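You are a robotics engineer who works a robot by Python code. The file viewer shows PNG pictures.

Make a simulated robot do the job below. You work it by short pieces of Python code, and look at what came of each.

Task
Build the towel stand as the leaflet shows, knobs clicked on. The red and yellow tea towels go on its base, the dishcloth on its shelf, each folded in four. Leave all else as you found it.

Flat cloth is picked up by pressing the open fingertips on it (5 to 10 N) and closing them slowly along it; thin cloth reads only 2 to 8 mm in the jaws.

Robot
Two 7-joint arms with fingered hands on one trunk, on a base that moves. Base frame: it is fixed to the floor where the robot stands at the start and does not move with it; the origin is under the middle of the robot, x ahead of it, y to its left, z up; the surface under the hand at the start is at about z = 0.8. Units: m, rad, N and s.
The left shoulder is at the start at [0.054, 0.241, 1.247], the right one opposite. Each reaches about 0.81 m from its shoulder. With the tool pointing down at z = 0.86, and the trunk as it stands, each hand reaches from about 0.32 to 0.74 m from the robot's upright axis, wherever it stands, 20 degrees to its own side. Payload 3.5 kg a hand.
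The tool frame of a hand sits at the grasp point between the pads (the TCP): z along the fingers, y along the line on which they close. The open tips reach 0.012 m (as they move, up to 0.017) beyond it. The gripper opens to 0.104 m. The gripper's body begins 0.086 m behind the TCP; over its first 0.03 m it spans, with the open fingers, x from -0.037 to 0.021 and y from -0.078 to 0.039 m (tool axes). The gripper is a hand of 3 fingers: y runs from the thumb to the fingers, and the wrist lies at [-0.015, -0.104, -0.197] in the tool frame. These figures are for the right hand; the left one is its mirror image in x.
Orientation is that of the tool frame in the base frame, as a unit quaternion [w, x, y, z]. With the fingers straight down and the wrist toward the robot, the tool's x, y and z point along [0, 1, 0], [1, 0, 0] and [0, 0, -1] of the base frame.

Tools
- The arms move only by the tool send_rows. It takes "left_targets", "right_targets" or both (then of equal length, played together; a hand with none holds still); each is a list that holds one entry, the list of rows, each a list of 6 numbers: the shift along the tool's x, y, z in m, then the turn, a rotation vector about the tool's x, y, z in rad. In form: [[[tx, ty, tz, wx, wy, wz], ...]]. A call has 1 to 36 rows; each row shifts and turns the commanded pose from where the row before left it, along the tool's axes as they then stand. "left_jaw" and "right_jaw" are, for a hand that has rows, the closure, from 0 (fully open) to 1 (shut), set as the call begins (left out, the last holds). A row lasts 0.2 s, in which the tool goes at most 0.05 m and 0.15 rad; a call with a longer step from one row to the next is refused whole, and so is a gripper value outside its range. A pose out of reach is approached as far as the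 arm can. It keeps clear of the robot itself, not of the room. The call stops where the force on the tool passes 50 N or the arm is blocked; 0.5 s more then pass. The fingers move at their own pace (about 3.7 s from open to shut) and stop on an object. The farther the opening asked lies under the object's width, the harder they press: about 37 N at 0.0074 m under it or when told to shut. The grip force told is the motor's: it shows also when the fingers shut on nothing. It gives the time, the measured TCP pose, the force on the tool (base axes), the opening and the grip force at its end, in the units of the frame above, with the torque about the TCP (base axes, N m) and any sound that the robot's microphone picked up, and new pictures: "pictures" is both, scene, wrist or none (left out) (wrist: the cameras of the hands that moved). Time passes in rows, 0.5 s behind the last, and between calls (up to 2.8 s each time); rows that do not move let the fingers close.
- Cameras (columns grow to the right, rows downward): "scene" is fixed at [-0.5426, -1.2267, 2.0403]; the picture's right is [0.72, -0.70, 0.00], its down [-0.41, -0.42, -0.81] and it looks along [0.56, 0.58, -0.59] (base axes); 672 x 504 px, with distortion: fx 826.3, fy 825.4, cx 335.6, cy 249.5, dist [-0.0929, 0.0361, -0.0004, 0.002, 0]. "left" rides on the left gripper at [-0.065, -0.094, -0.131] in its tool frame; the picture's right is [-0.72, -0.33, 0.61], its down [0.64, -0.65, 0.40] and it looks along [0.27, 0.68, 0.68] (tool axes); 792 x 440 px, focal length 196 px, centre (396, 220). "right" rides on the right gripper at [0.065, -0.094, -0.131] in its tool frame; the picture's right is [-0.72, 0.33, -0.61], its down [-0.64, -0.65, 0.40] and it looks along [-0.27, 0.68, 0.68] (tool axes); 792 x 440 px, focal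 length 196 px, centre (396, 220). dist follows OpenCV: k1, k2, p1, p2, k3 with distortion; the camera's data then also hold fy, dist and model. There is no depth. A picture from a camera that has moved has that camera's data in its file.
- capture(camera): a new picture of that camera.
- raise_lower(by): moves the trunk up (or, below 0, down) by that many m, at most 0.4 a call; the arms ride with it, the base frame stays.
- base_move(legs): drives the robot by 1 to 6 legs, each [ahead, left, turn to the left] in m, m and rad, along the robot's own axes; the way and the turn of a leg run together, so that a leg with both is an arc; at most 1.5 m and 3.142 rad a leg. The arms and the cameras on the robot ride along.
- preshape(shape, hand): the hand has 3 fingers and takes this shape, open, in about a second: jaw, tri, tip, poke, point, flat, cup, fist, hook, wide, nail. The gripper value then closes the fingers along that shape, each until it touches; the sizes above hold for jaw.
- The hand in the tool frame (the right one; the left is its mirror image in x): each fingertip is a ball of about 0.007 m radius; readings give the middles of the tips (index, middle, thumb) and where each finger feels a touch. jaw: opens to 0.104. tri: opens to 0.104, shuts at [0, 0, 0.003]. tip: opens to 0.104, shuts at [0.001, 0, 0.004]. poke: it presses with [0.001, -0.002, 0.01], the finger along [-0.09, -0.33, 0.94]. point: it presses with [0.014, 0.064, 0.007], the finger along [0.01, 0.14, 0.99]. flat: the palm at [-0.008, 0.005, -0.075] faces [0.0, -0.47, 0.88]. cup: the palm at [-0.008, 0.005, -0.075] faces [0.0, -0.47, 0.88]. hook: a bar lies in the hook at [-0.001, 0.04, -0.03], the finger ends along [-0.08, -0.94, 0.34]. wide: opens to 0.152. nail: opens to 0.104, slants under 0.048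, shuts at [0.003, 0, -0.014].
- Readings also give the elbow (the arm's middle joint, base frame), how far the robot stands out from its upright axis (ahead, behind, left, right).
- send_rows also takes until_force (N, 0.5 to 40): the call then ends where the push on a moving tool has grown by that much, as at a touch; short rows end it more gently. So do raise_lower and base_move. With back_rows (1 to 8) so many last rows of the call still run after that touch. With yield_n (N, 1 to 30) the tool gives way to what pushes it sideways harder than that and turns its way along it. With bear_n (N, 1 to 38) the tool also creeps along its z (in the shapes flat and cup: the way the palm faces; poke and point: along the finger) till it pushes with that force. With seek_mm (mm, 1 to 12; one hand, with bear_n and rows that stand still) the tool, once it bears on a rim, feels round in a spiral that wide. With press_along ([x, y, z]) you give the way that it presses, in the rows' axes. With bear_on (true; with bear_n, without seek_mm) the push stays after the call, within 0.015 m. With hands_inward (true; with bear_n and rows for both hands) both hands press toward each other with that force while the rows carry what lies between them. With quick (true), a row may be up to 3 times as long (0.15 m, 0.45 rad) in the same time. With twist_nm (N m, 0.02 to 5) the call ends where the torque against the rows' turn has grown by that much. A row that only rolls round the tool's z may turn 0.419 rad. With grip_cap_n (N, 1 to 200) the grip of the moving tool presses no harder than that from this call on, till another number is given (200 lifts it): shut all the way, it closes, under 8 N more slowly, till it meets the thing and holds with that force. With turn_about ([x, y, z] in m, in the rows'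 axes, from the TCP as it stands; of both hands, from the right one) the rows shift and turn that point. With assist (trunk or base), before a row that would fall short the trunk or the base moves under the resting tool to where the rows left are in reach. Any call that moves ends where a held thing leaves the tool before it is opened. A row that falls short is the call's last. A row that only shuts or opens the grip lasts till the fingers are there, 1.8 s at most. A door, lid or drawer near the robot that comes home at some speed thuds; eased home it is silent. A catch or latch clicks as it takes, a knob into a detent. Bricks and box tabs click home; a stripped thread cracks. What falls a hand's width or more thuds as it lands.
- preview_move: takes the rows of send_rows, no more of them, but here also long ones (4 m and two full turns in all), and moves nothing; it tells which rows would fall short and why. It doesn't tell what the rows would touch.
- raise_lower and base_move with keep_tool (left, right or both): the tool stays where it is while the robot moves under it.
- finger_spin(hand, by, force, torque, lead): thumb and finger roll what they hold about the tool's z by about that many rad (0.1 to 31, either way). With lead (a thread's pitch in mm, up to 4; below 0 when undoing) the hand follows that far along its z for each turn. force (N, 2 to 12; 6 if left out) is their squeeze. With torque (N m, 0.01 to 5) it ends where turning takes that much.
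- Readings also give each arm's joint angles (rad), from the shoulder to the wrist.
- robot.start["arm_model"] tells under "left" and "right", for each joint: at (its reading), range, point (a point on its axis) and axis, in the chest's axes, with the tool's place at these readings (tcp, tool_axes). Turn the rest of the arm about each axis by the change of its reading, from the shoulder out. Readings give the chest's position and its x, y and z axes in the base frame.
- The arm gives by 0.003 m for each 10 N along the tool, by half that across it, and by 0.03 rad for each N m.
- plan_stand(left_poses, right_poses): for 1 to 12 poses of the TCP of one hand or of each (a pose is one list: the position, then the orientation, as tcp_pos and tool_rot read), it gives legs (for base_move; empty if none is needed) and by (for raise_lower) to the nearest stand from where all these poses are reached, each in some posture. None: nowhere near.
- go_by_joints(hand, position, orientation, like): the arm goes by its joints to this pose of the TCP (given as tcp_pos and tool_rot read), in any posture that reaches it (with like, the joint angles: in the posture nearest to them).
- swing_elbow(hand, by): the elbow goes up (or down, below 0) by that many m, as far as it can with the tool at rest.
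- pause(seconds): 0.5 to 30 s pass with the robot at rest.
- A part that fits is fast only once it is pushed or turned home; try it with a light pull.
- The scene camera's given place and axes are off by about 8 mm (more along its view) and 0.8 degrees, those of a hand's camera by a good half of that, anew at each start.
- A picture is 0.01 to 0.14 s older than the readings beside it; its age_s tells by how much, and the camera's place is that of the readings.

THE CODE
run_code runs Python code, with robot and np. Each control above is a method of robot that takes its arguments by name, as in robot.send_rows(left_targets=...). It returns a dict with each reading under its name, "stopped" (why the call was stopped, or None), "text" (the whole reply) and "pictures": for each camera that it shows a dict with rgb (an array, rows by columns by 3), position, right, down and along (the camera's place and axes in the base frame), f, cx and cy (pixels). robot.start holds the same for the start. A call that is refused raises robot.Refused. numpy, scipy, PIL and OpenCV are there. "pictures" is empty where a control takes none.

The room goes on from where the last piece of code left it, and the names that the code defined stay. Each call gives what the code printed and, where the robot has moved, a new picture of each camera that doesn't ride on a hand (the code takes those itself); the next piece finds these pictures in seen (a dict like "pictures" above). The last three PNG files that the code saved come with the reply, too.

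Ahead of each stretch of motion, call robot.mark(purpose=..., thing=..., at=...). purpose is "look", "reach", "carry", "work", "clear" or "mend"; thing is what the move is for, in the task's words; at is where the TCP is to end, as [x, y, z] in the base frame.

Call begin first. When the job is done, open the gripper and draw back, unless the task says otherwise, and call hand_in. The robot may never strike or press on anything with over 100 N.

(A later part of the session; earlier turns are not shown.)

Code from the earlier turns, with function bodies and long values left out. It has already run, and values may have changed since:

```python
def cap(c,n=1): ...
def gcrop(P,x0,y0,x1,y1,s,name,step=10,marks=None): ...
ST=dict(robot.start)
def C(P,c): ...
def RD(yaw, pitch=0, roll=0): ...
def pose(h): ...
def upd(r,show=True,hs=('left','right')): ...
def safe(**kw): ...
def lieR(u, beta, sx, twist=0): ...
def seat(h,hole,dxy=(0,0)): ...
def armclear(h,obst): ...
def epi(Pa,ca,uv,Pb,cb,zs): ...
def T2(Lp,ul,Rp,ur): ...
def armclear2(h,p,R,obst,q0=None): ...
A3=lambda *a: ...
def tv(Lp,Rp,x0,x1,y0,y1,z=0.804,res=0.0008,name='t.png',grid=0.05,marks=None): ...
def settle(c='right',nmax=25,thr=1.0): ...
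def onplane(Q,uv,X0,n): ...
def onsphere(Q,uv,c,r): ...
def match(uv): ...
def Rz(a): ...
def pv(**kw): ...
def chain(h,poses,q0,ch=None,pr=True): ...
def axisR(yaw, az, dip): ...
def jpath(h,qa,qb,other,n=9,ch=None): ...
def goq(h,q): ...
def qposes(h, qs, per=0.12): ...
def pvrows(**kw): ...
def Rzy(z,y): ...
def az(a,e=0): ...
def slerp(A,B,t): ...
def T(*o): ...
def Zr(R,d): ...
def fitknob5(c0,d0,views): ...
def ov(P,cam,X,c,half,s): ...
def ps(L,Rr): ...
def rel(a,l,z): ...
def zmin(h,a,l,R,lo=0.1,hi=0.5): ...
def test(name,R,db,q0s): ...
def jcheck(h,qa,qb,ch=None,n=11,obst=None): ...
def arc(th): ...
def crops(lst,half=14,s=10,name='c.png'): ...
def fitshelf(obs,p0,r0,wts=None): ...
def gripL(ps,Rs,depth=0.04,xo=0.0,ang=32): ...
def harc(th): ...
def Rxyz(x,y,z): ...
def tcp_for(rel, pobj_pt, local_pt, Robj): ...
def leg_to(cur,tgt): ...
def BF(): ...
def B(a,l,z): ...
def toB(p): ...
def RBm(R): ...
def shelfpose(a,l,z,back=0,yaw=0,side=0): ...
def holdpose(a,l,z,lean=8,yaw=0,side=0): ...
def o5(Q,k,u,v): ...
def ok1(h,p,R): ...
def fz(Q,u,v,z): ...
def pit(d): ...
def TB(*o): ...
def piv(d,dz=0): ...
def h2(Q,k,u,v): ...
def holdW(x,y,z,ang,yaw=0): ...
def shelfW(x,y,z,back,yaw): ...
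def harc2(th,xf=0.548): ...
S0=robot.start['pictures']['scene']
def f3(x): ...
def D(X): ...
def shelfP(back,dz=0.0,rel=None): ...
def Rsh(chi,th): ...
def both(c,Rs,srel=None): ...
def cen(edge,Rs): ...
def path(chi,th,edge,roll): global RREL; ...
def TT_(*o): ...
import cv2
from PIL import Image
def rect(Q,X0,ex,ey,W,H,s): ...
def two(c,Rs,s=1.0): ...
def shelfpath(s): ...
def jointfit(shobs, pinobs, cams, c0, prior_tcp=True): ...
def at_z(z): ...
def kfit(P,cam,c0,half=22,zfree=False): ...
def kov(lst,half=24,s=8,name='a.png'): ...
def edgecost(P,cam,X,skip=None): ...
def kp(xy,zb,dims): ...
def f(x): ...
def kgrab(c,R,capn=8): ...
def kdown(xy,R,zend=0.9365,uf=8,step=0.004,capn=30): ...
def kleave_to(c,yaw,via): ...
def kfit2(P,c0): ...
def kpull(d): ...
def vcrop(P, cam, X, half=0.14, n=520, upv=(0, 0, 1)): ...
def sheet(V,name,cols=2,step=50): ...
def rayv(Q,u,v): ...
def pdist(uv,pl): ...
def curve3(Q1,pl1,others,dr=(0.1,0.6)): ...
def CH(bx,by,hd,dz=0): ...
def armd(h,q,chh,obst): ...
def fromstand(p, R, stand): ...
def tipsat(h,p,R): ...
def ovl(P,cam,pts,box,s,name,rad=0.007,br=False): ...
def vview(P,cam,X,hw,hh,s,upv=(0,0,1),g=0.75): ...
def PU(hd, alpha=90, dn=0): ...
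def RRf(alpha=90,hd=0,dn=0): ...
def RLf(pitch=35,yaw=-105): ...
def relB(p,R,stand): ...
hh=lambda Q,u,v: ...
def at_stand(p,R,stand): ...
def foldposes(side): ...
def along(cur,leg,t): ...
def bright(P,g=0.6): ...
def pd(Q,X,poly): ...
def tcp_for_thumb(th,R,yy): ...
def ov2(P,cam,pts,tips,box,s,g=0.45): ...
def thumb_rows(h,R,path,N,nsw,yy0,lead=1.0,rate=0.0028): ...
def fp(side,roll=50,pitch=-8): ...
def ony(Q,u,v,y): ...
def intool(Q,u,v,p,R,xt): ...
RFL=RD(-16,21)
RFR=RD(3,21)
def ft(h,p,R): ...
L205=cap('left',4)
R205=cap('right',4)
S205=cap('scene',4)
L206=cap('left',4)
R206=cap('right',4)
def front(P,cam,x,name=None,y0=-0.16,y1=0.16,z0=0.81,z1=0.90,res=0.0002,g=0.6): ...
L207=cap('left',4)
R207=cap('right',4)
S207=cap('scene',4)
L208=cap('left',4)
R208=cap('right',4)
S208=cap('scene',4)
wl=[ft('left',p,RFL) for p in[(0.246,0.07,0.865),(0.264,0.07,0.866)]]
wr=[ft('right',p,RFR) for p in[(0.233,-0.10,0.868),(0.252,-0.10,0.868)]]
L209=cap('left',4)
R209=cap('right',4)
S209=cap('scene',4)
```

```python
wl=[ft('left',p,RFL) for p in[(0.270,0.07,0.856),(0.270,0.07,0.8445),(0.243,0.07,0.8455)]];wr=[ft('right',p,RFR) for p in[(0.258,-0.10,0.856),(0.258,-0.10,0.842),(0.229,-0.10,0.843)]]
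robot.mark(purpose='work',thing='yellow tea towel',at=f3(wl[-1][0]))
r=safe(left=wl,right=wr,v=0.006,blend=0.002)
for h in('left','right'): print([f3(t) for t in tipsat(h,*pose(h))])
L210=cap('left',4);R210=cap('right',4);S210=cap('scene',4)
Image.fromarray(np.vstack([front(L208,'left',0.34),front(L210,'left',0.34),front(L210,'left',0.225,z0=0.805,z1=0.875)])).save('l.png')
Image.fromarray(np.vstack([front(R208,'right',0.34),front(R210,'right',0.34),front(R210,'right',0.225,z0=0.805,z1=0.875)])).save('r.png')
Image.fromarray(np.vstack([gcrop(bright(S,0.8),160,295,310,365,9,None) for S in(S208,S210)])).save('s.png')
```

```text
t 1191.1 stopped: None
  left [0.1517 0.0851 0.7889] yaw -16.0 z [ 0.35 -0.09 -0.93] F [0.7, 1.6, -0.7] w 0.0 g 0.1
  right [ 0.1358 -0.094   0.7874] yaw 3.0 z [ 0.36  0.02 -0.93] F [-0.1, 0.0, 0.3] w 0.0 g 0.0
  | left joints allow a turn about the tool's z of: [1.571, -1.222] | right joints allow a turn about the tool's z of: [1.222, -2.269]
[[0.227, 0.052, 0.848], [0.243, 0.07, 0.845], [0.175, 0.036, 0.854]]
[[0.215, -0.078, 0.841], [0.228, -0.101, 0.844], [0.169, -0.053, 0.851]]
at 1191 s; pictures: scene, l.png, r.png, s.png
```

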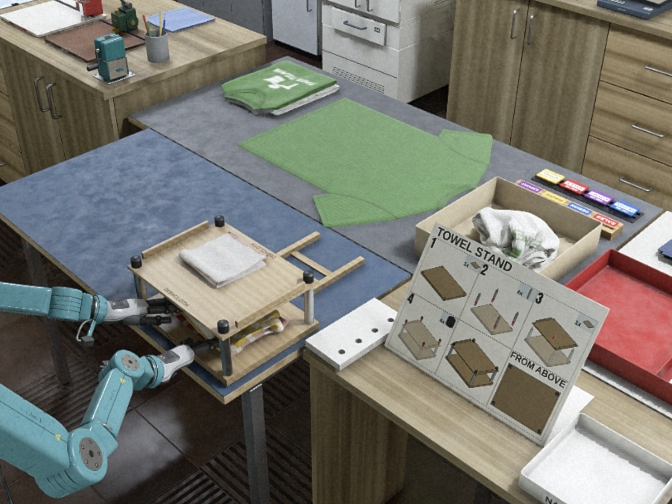

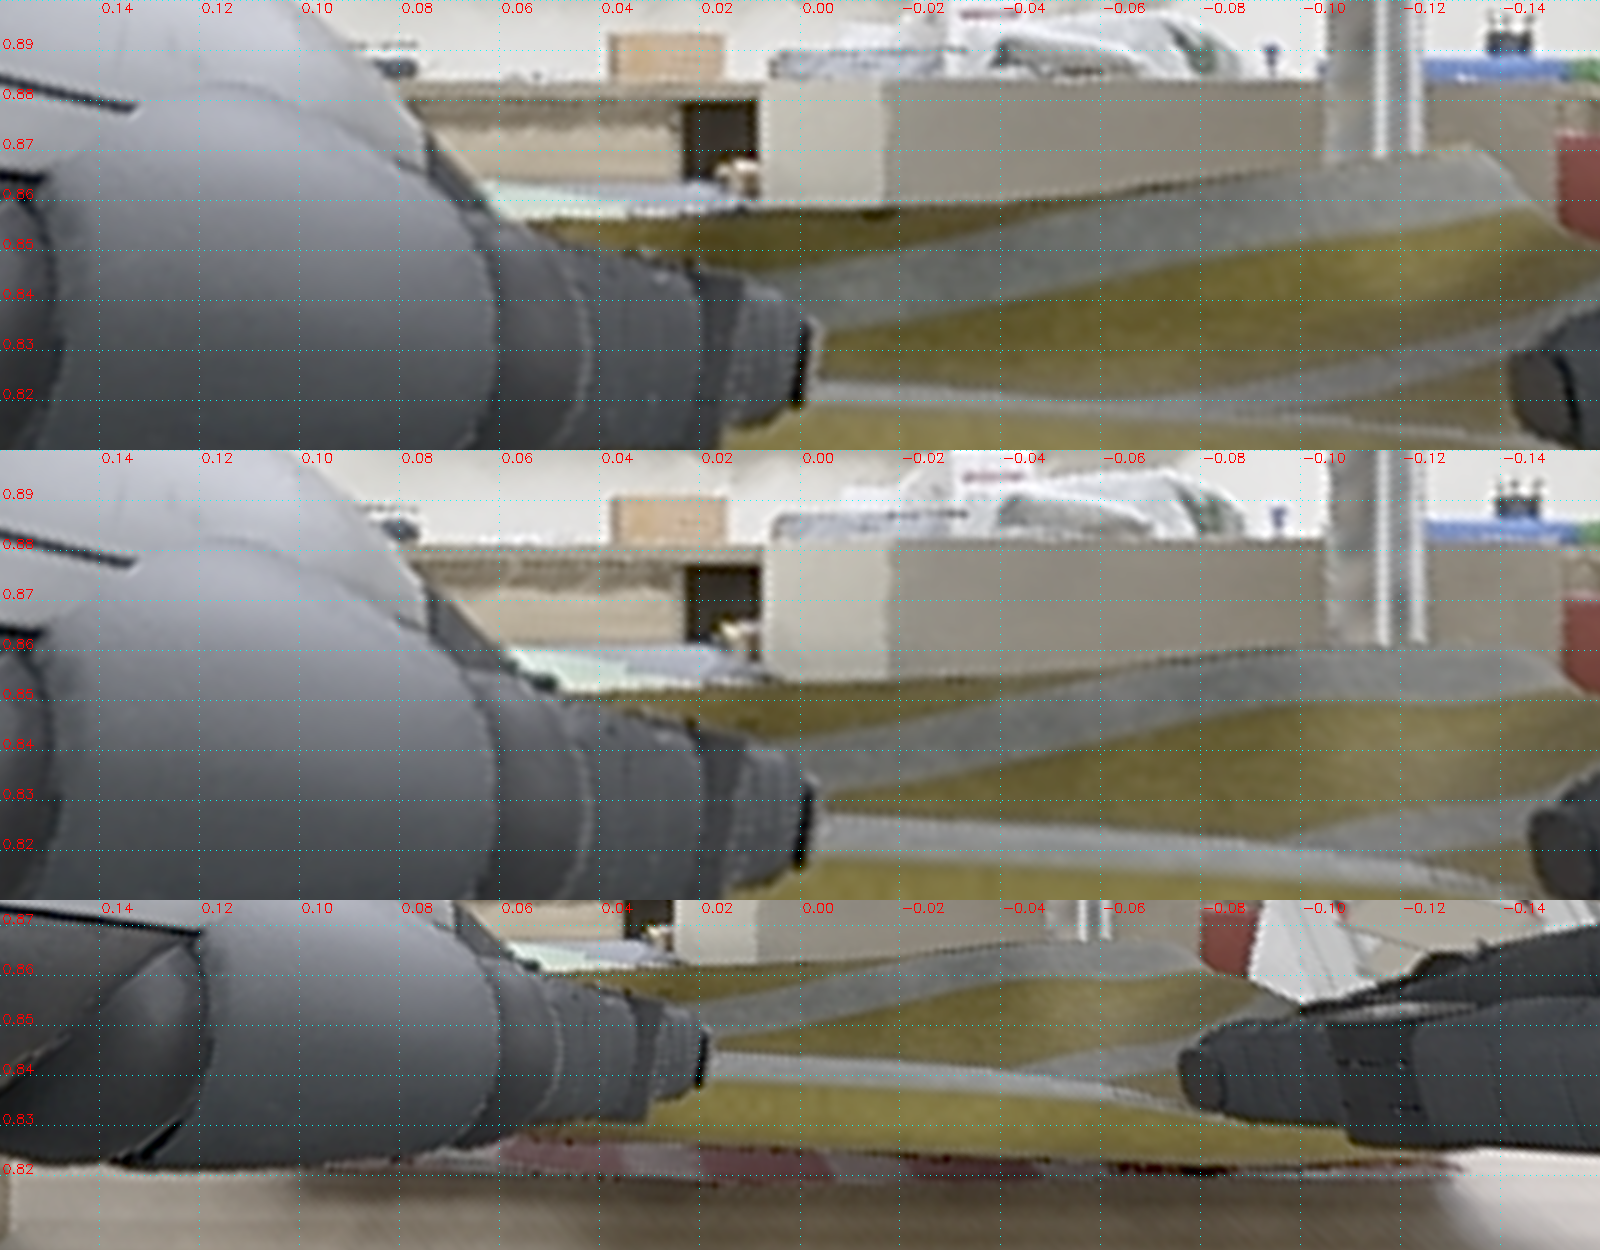

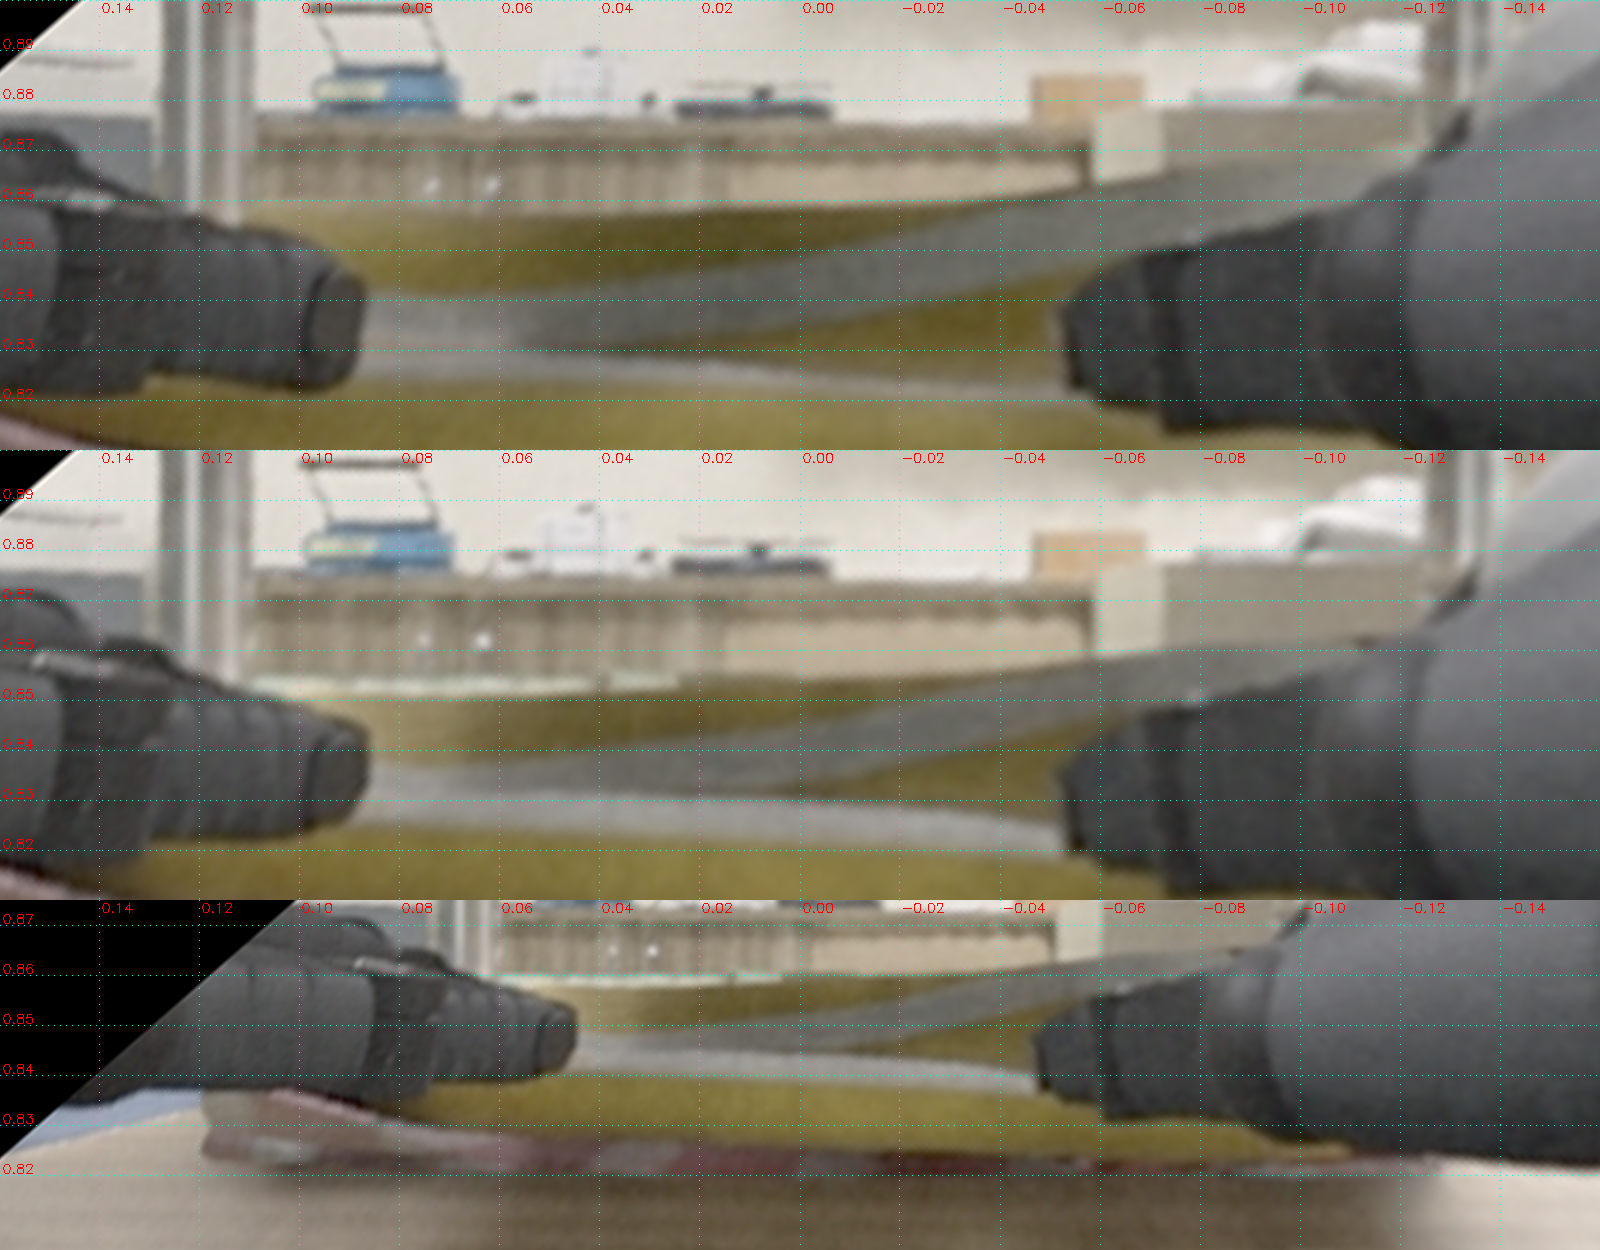

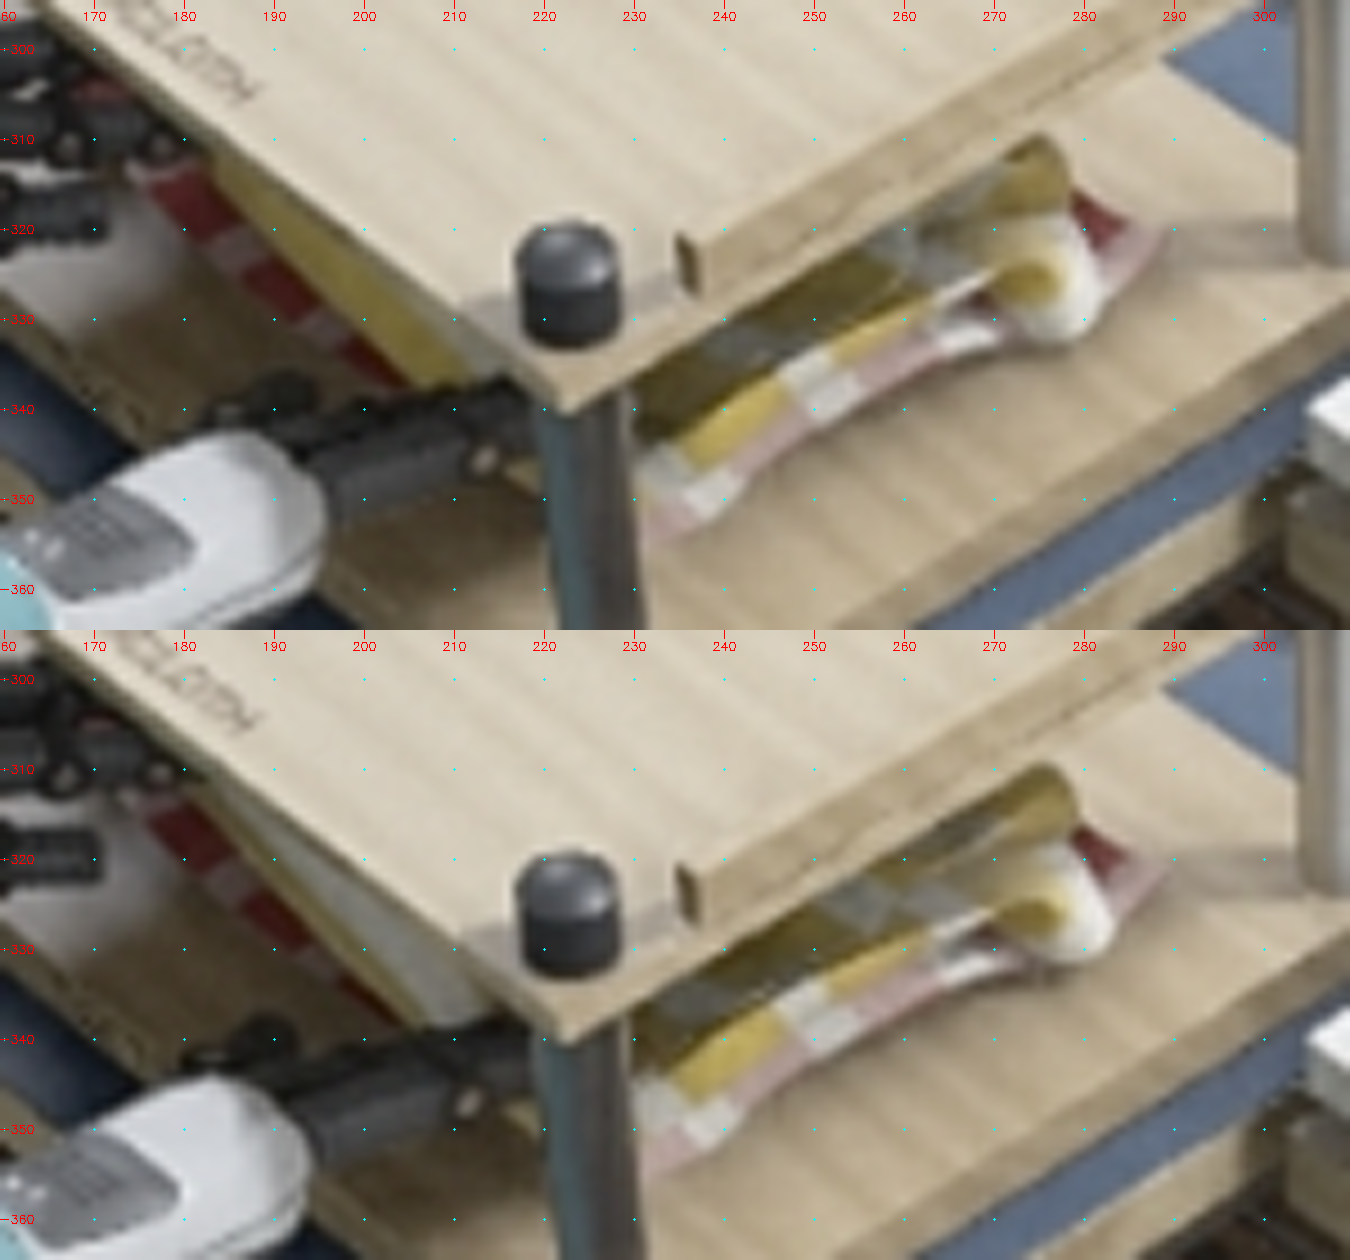

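```python
RFL2=RD(-16,18);RFR2=RD(10,18)
wl=[ft('left',p,RFL) for p in[(0.243,0.07,0.866),(0.20,0.074,0.871),(0.14,0.085,0.88)]]+[ft('left',(0.09,0.115,0.925),RFL2)]
wr=[ft('right',p,RFR) for p in[(0.229,-0.10,0.866),(0.19,-0.10,0.871),(0.135,-0.102,0.88)]]+[ft('right',(0.09,-0.125,0.925),RFR2)]
robot.mark(purpose='clear',thing='yellow tea towel',at=f3(wl[-1][0]))
r=safe(left=wl,right=wr,v=0.022,blend=0.006)
L211=cap('left',6);R211=cap('right',6);S211=cap('scene',6)
gcrop(bright(L211,0.7),330,40,600,300,5,'l.png',step=20);gcrop(bright(R211,0.7),200,30,470,290,5,'r.png',step=20)
gcrop(bright(S211,0.85),110,200,340,410,6,'s.png',step=20)
```

```text
t 1193.8 stopped: None
  left [-0.004   0.1315  0.8744] yaw -16.3 z [ 0.3  -0.09 -0.95] F [1.1, 0.7, -0.3] w 0.0 g 0.0
  right [-0.0051 -0.1306  0.8747] yaw 9.9 z [ 0.3   0.05 -0.95] F [-0.5, -0.4, 0.4] w 0.0 g 0.2
  | left joints allow a turn about the tool's z of: [5.061, -1.571] | right joints allow a turn about the tool's z of: [1.396, -5.236]
at 1194 s; pictures: scene, l.png, r.png, s.png
```

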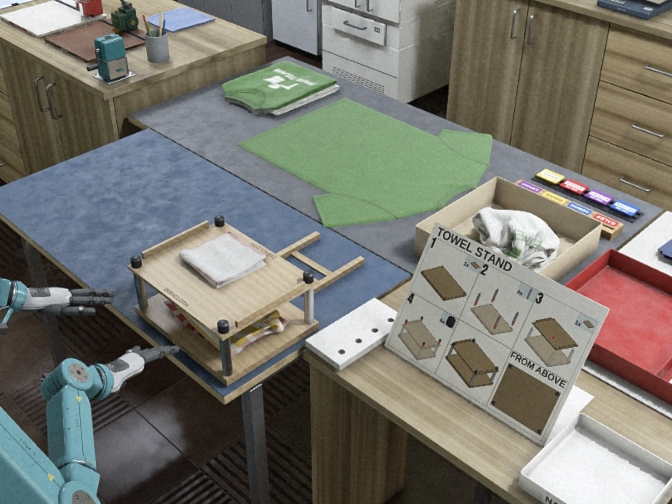

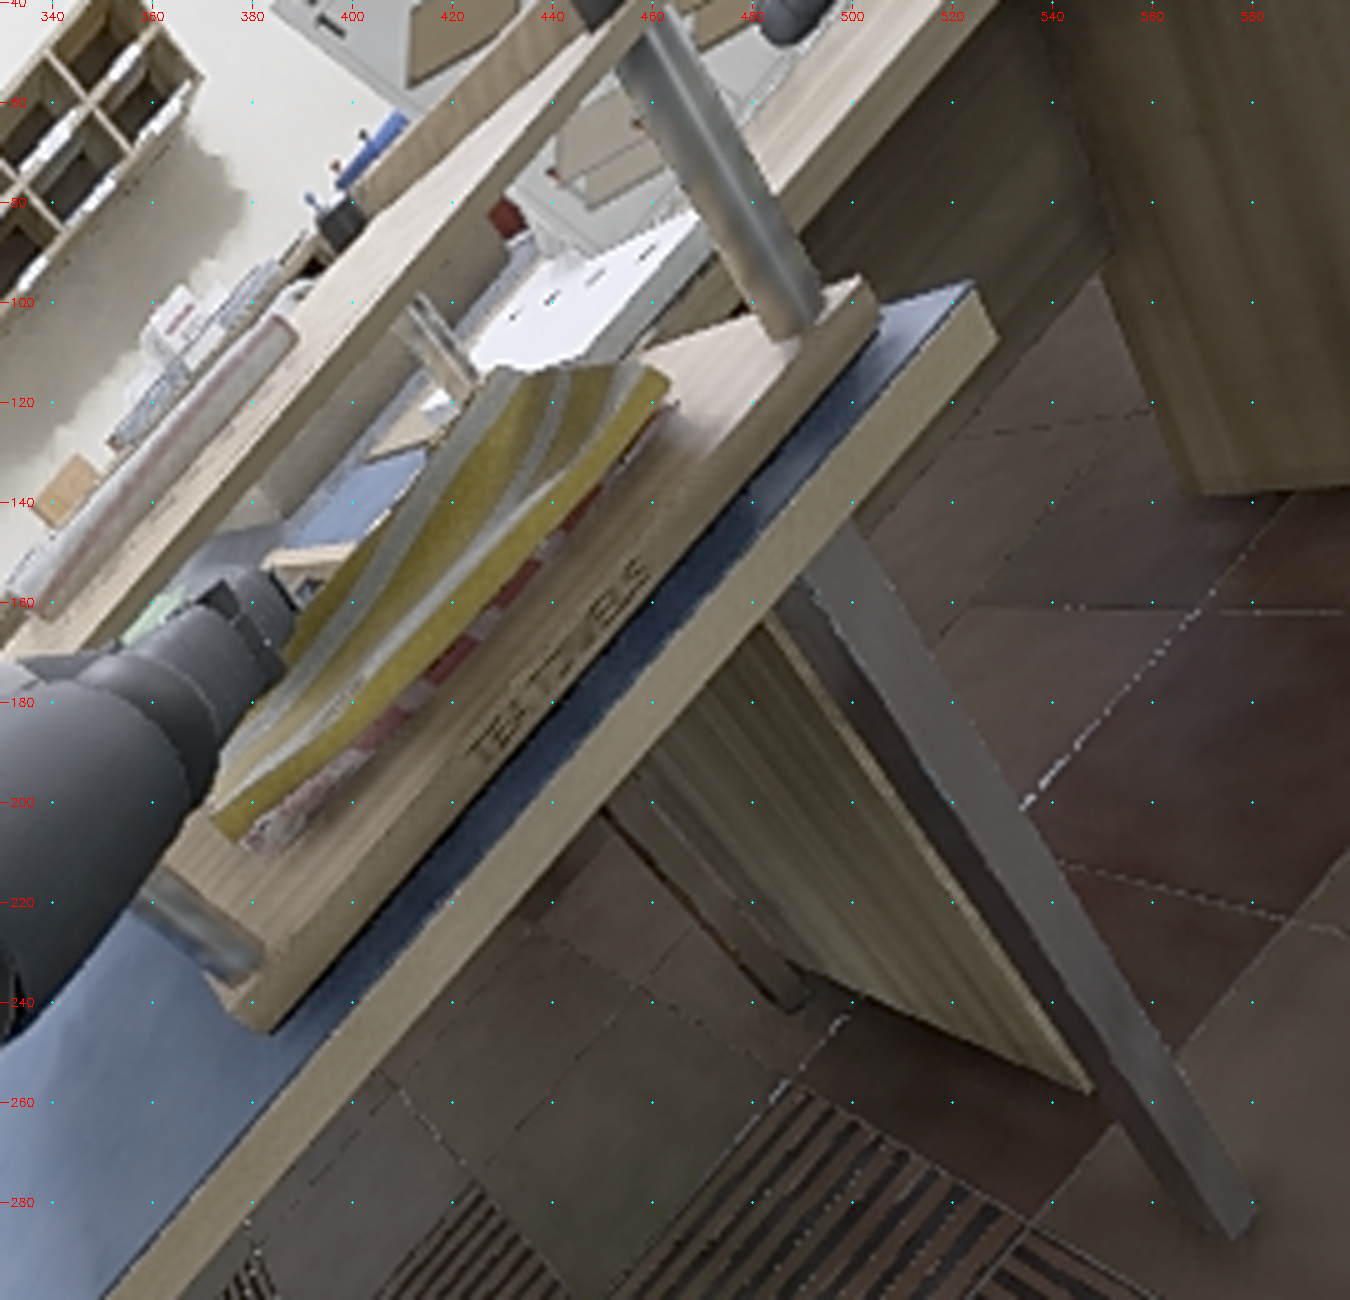

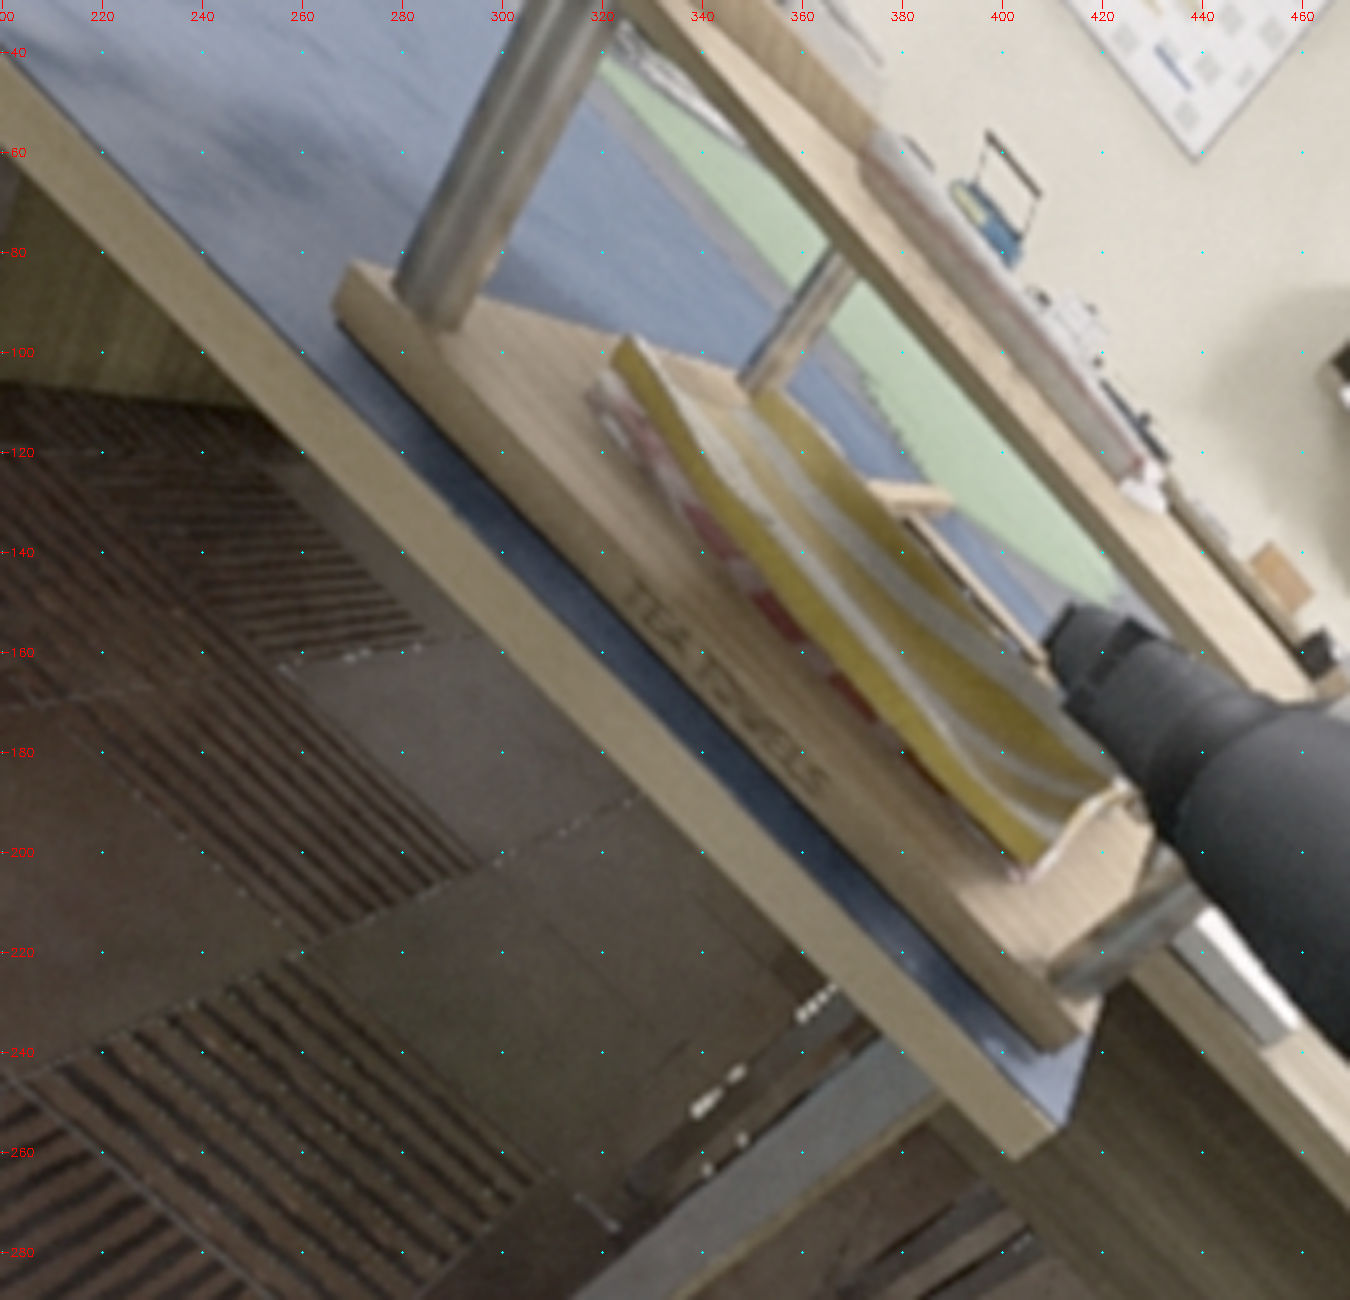

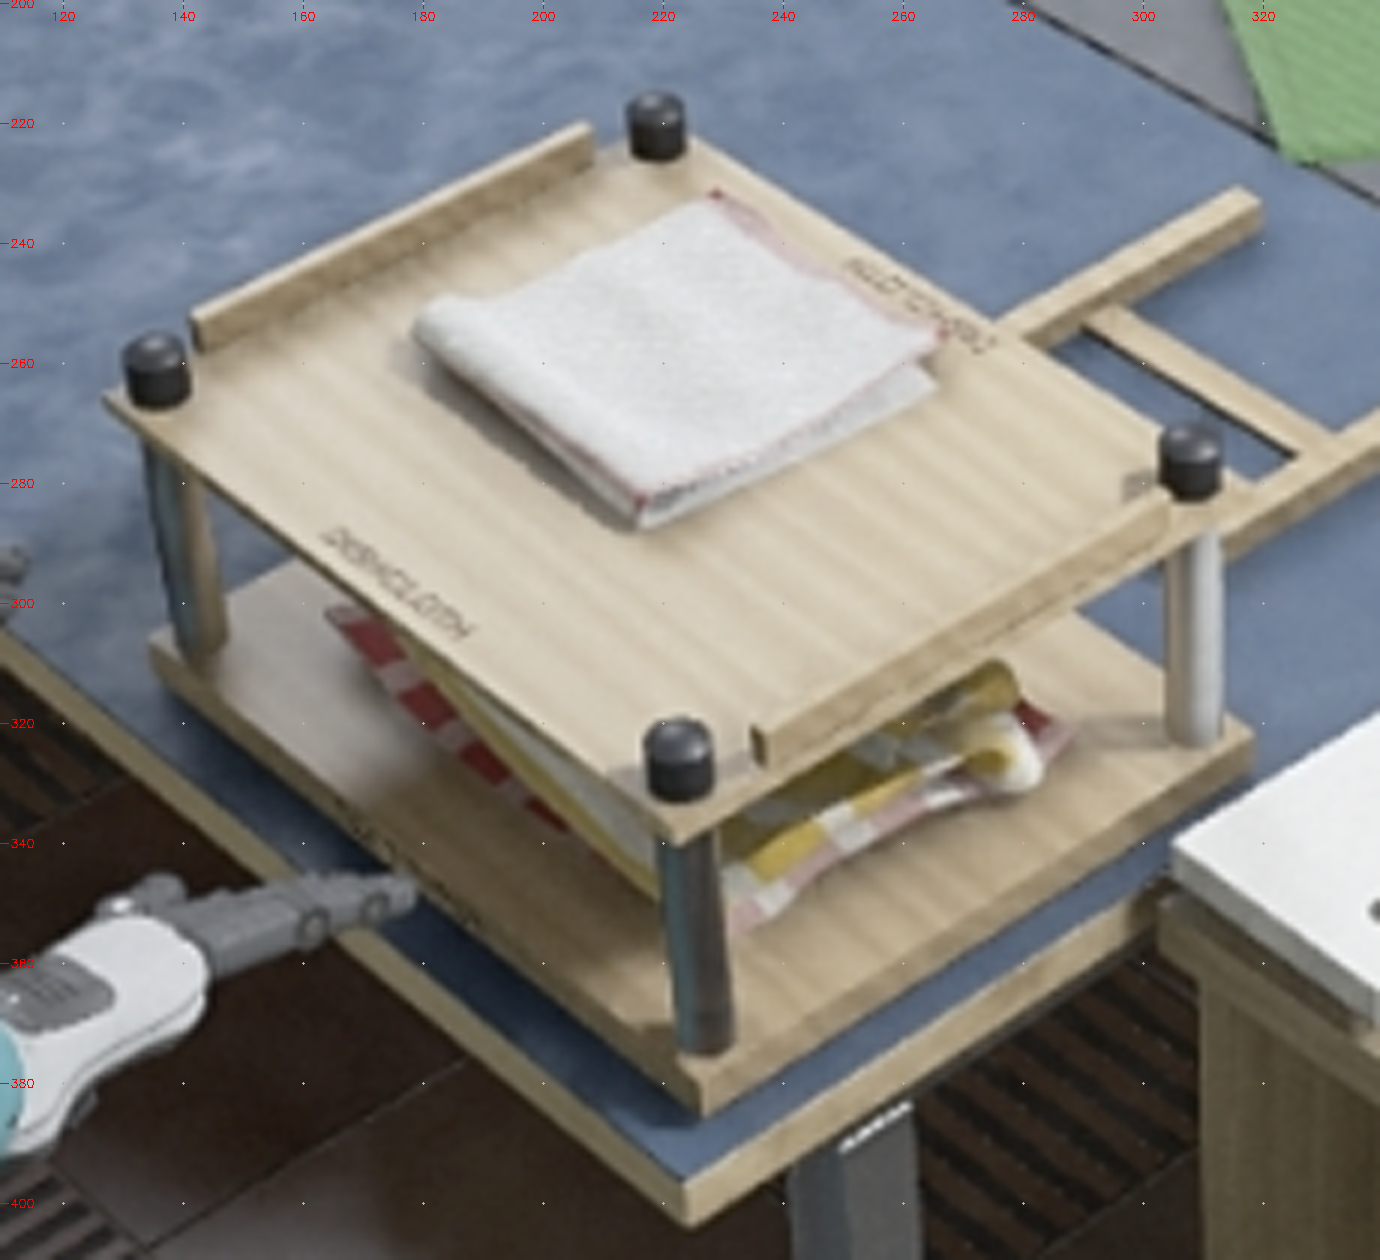

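```python
QL=C(L211,'left');QR=C(R211,'right')
print('yellow fold left',T((QL,373,204),(QR,323,99)),'right',T((QL,463,116),(QR,406,202)))
print('wave right end',T((QL,429,113),(QR,424,184)))
Image.fromarray(np.vstack([front(L211,'left',0.34,z0=0.80),front(R211,'right',0.34,z0=0.80)])).save('l.png')
Image.fromarray(np.hstack([cv2.resize(S0['rgb'],None,fx=1.45,fy=1.45,interpolation=cv2.INTER_CUBIC),cv2.resize(S211['rgb'],None,fx=1.45,fy=1.45,interpolation=cv2.INTER_CUBIC)])).save('s.png')
a=S0['rgb'].astype(float);b=S211['rgb'].astype(float);b*=np.median(a/(b+1));d=np.abs(cv2.GaussianBlur(a,(0,0),1)-cv2.GaussianBlur(b,(0,0),1)).max(2)
Image.fromarray(cv2.resize(np.clip(d*3,0,255).astype(np.uint8),None,fx=2,fy=2)).save('r.png')
```

```text
yellow fold left (array([0.226, 0.119, 0.848]), [[0.7, 0.6], [0.7, -0.7]]) right (array([ 0.206, -0.12 ,  0.836]), [[0.0, 0.0], [0.0, -0.0]])
wave right end (array([ 0.316, -0.126,  0.861]), [[0.7, 0.8], [0.8, -0.7]])
at 1194 s; pictures: l.png, s.png, r.png
```

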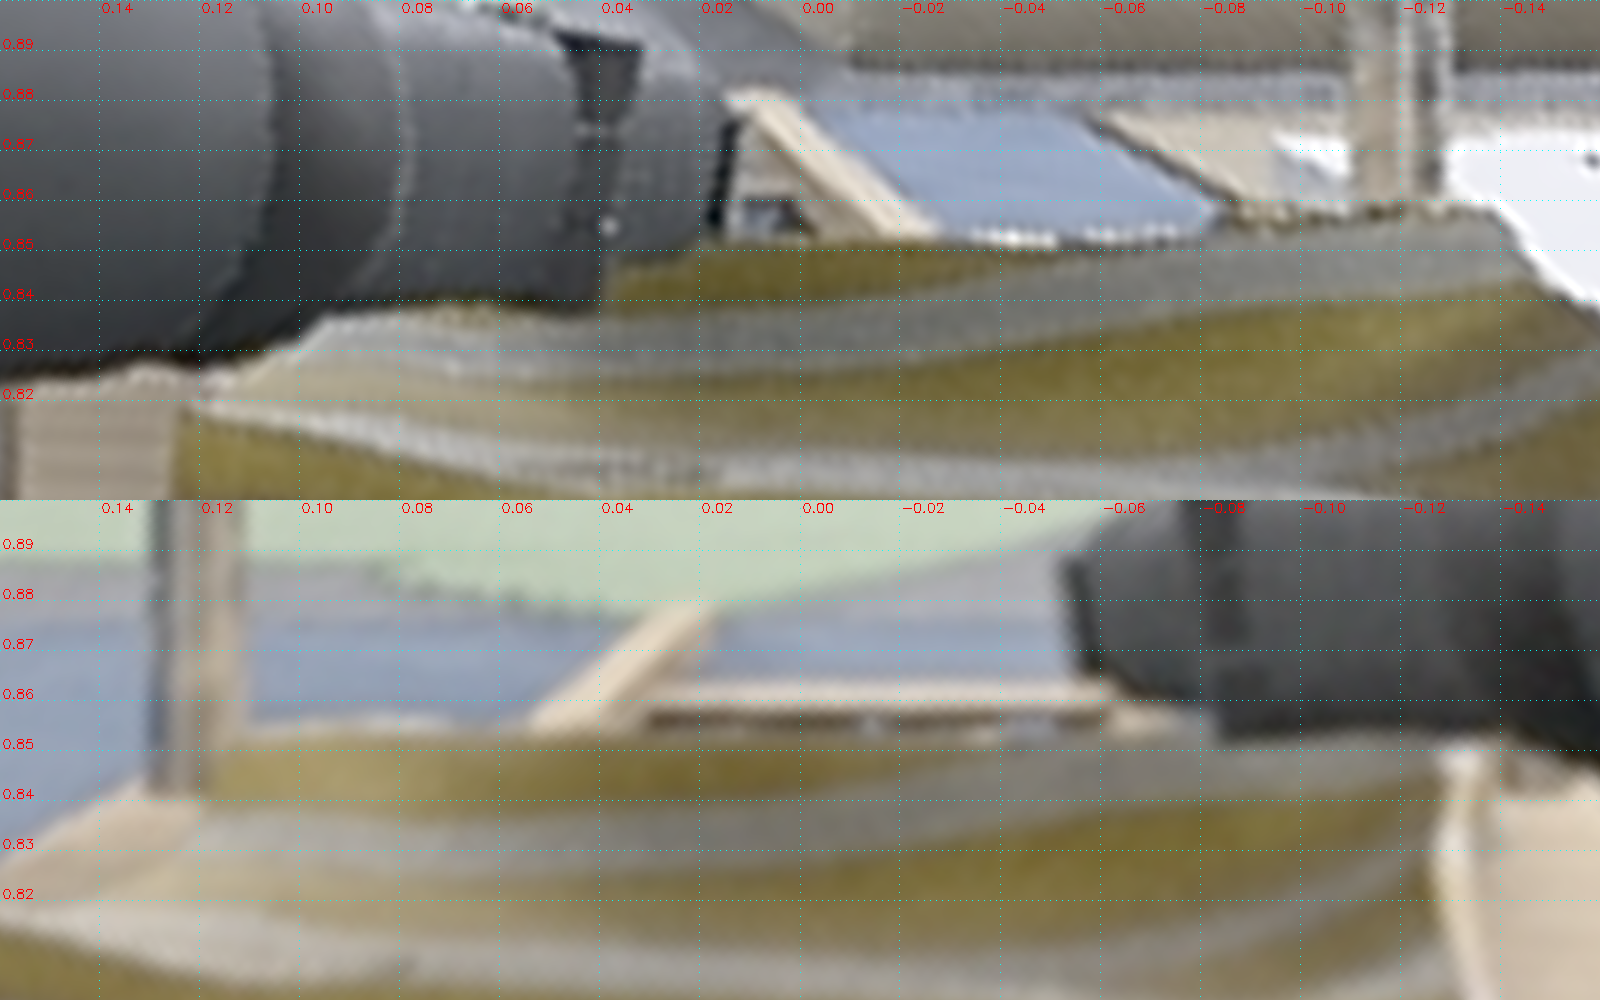

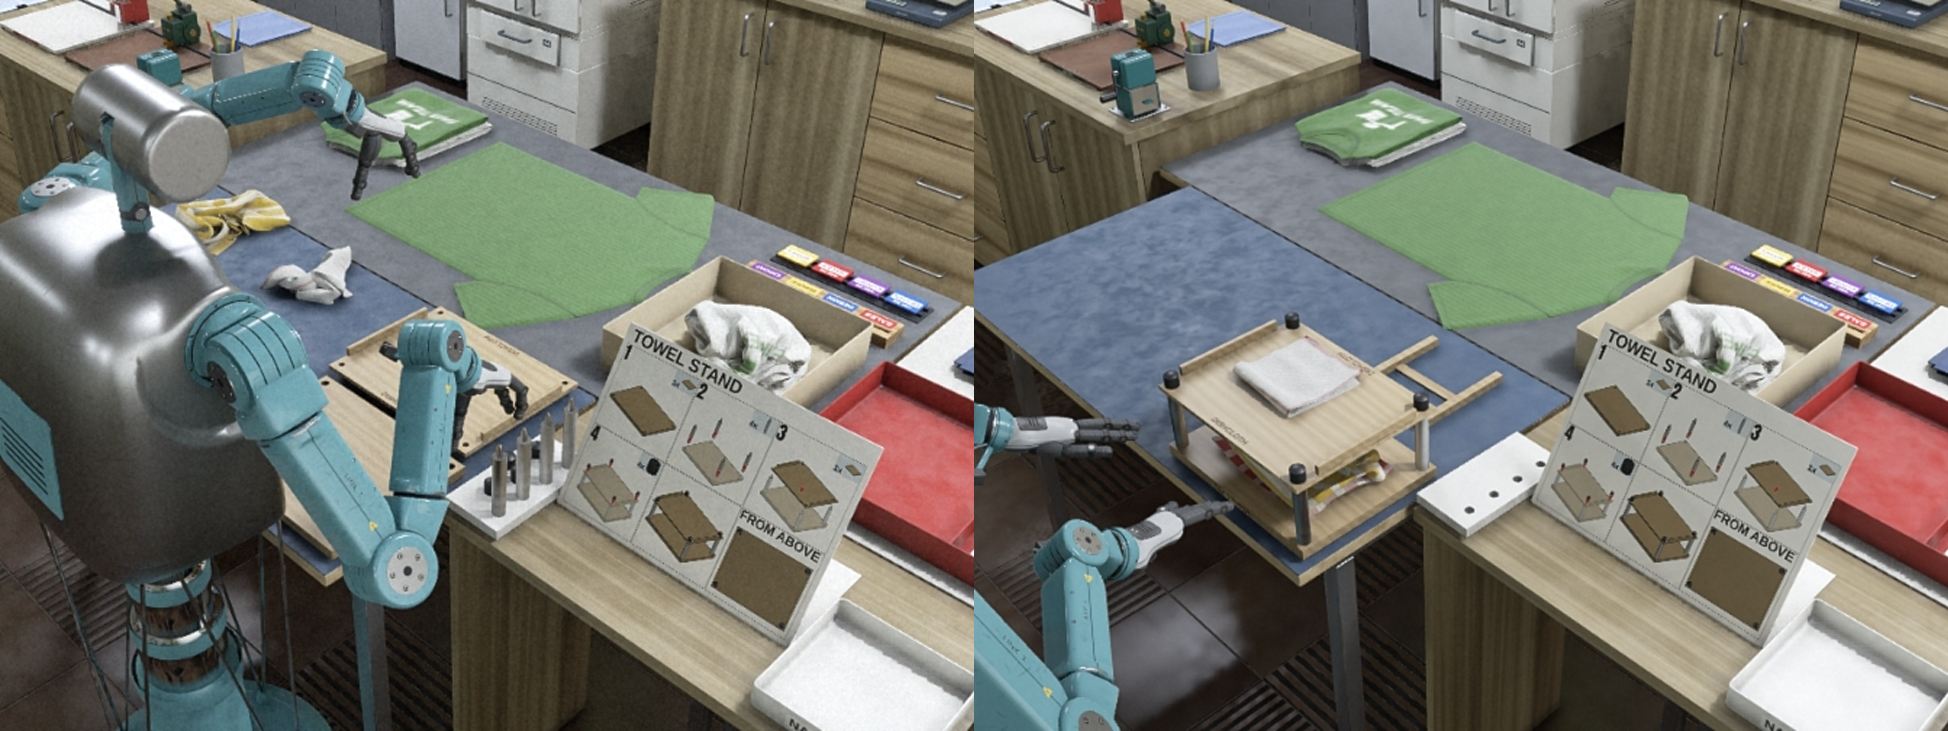

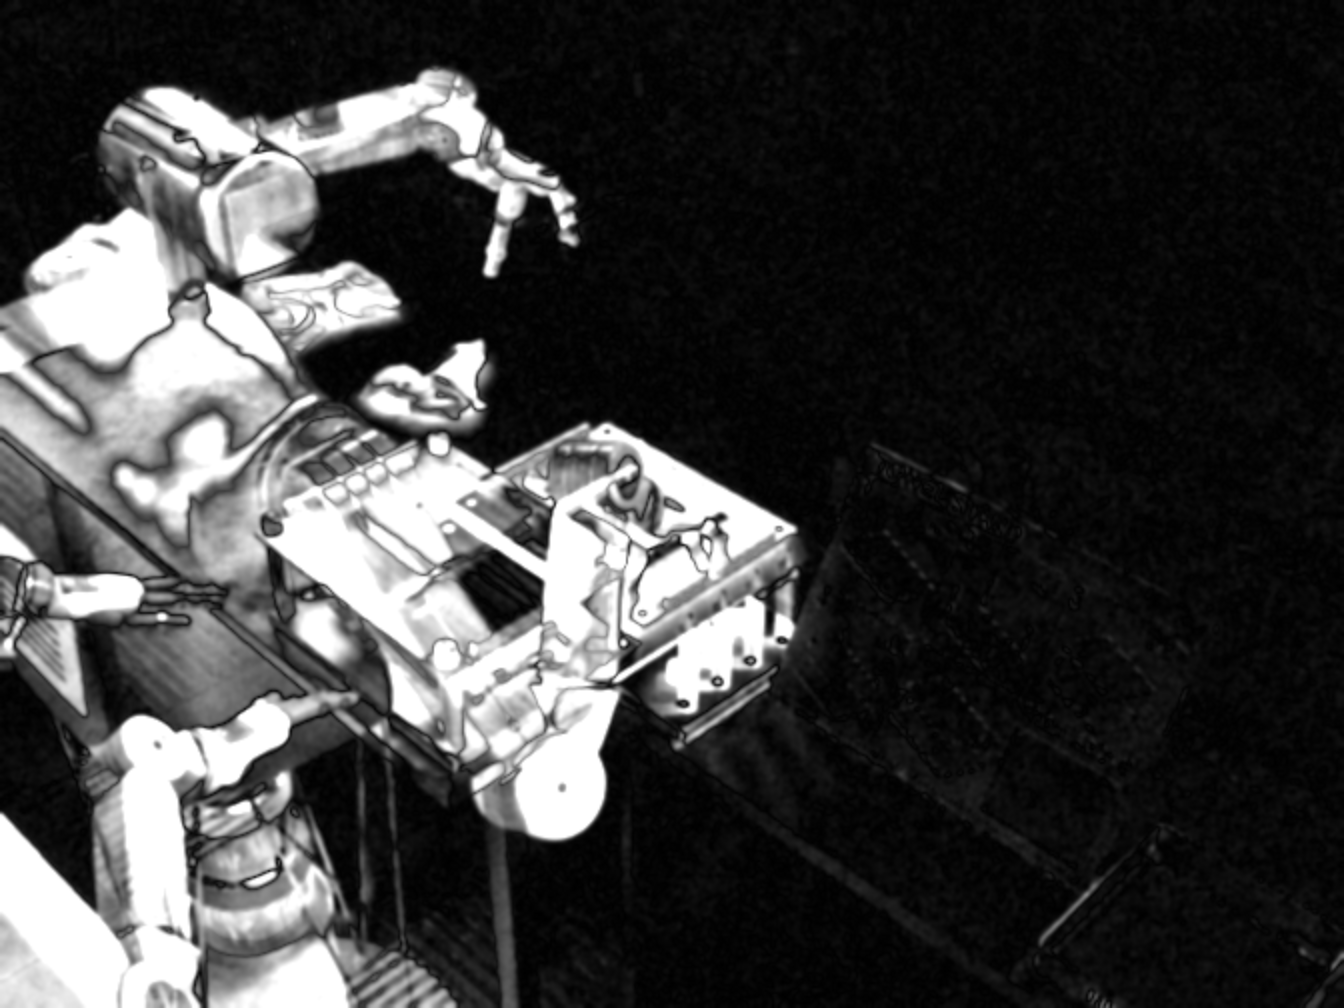

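```python
robot.mark(purpose='clear',thing='towel stand',at=[-0.10,0.131,0.874])
r=upd(robot.base_move(legs=[[-0.10,0,0]]),False);print(r['stopped'],ST['robot x, y, heading'])
r=upd(robot.preshape(shape='jaw',hand='left'),False);r=upd(robot.preshape(shape='jaw',hand='right'))
S212=cap('scene',6);L212=cap('left',4);R212=cap('right',4)
gcrop(S212,370,210,630,460,5,'s.png',step=50);gcrop(L212,330,60,560,260,5,'l.png',step=50);gcrop(R212,230,60,460,260,5,'r.png',step=50)
```

```text
None [-0.5257, -0.0016, -0.001]
t 1197.3 stopped: None
  left [-0.1033  0.1313  0.8748] yaw -16.4 z [ 0.3  -0.09 -0.95] F [0.2, 1.0, -0.5] w 0.099 g 0.0
  right [-0.104  -0.1309  0.8747] yaw 9.9 z [ 0.3   0.05 -0.95] F [-0.5, 0.2, 0.7] w 0.097 g 0.0
at 1203 s; pictures: scene, s.png, l.png, r.png
```

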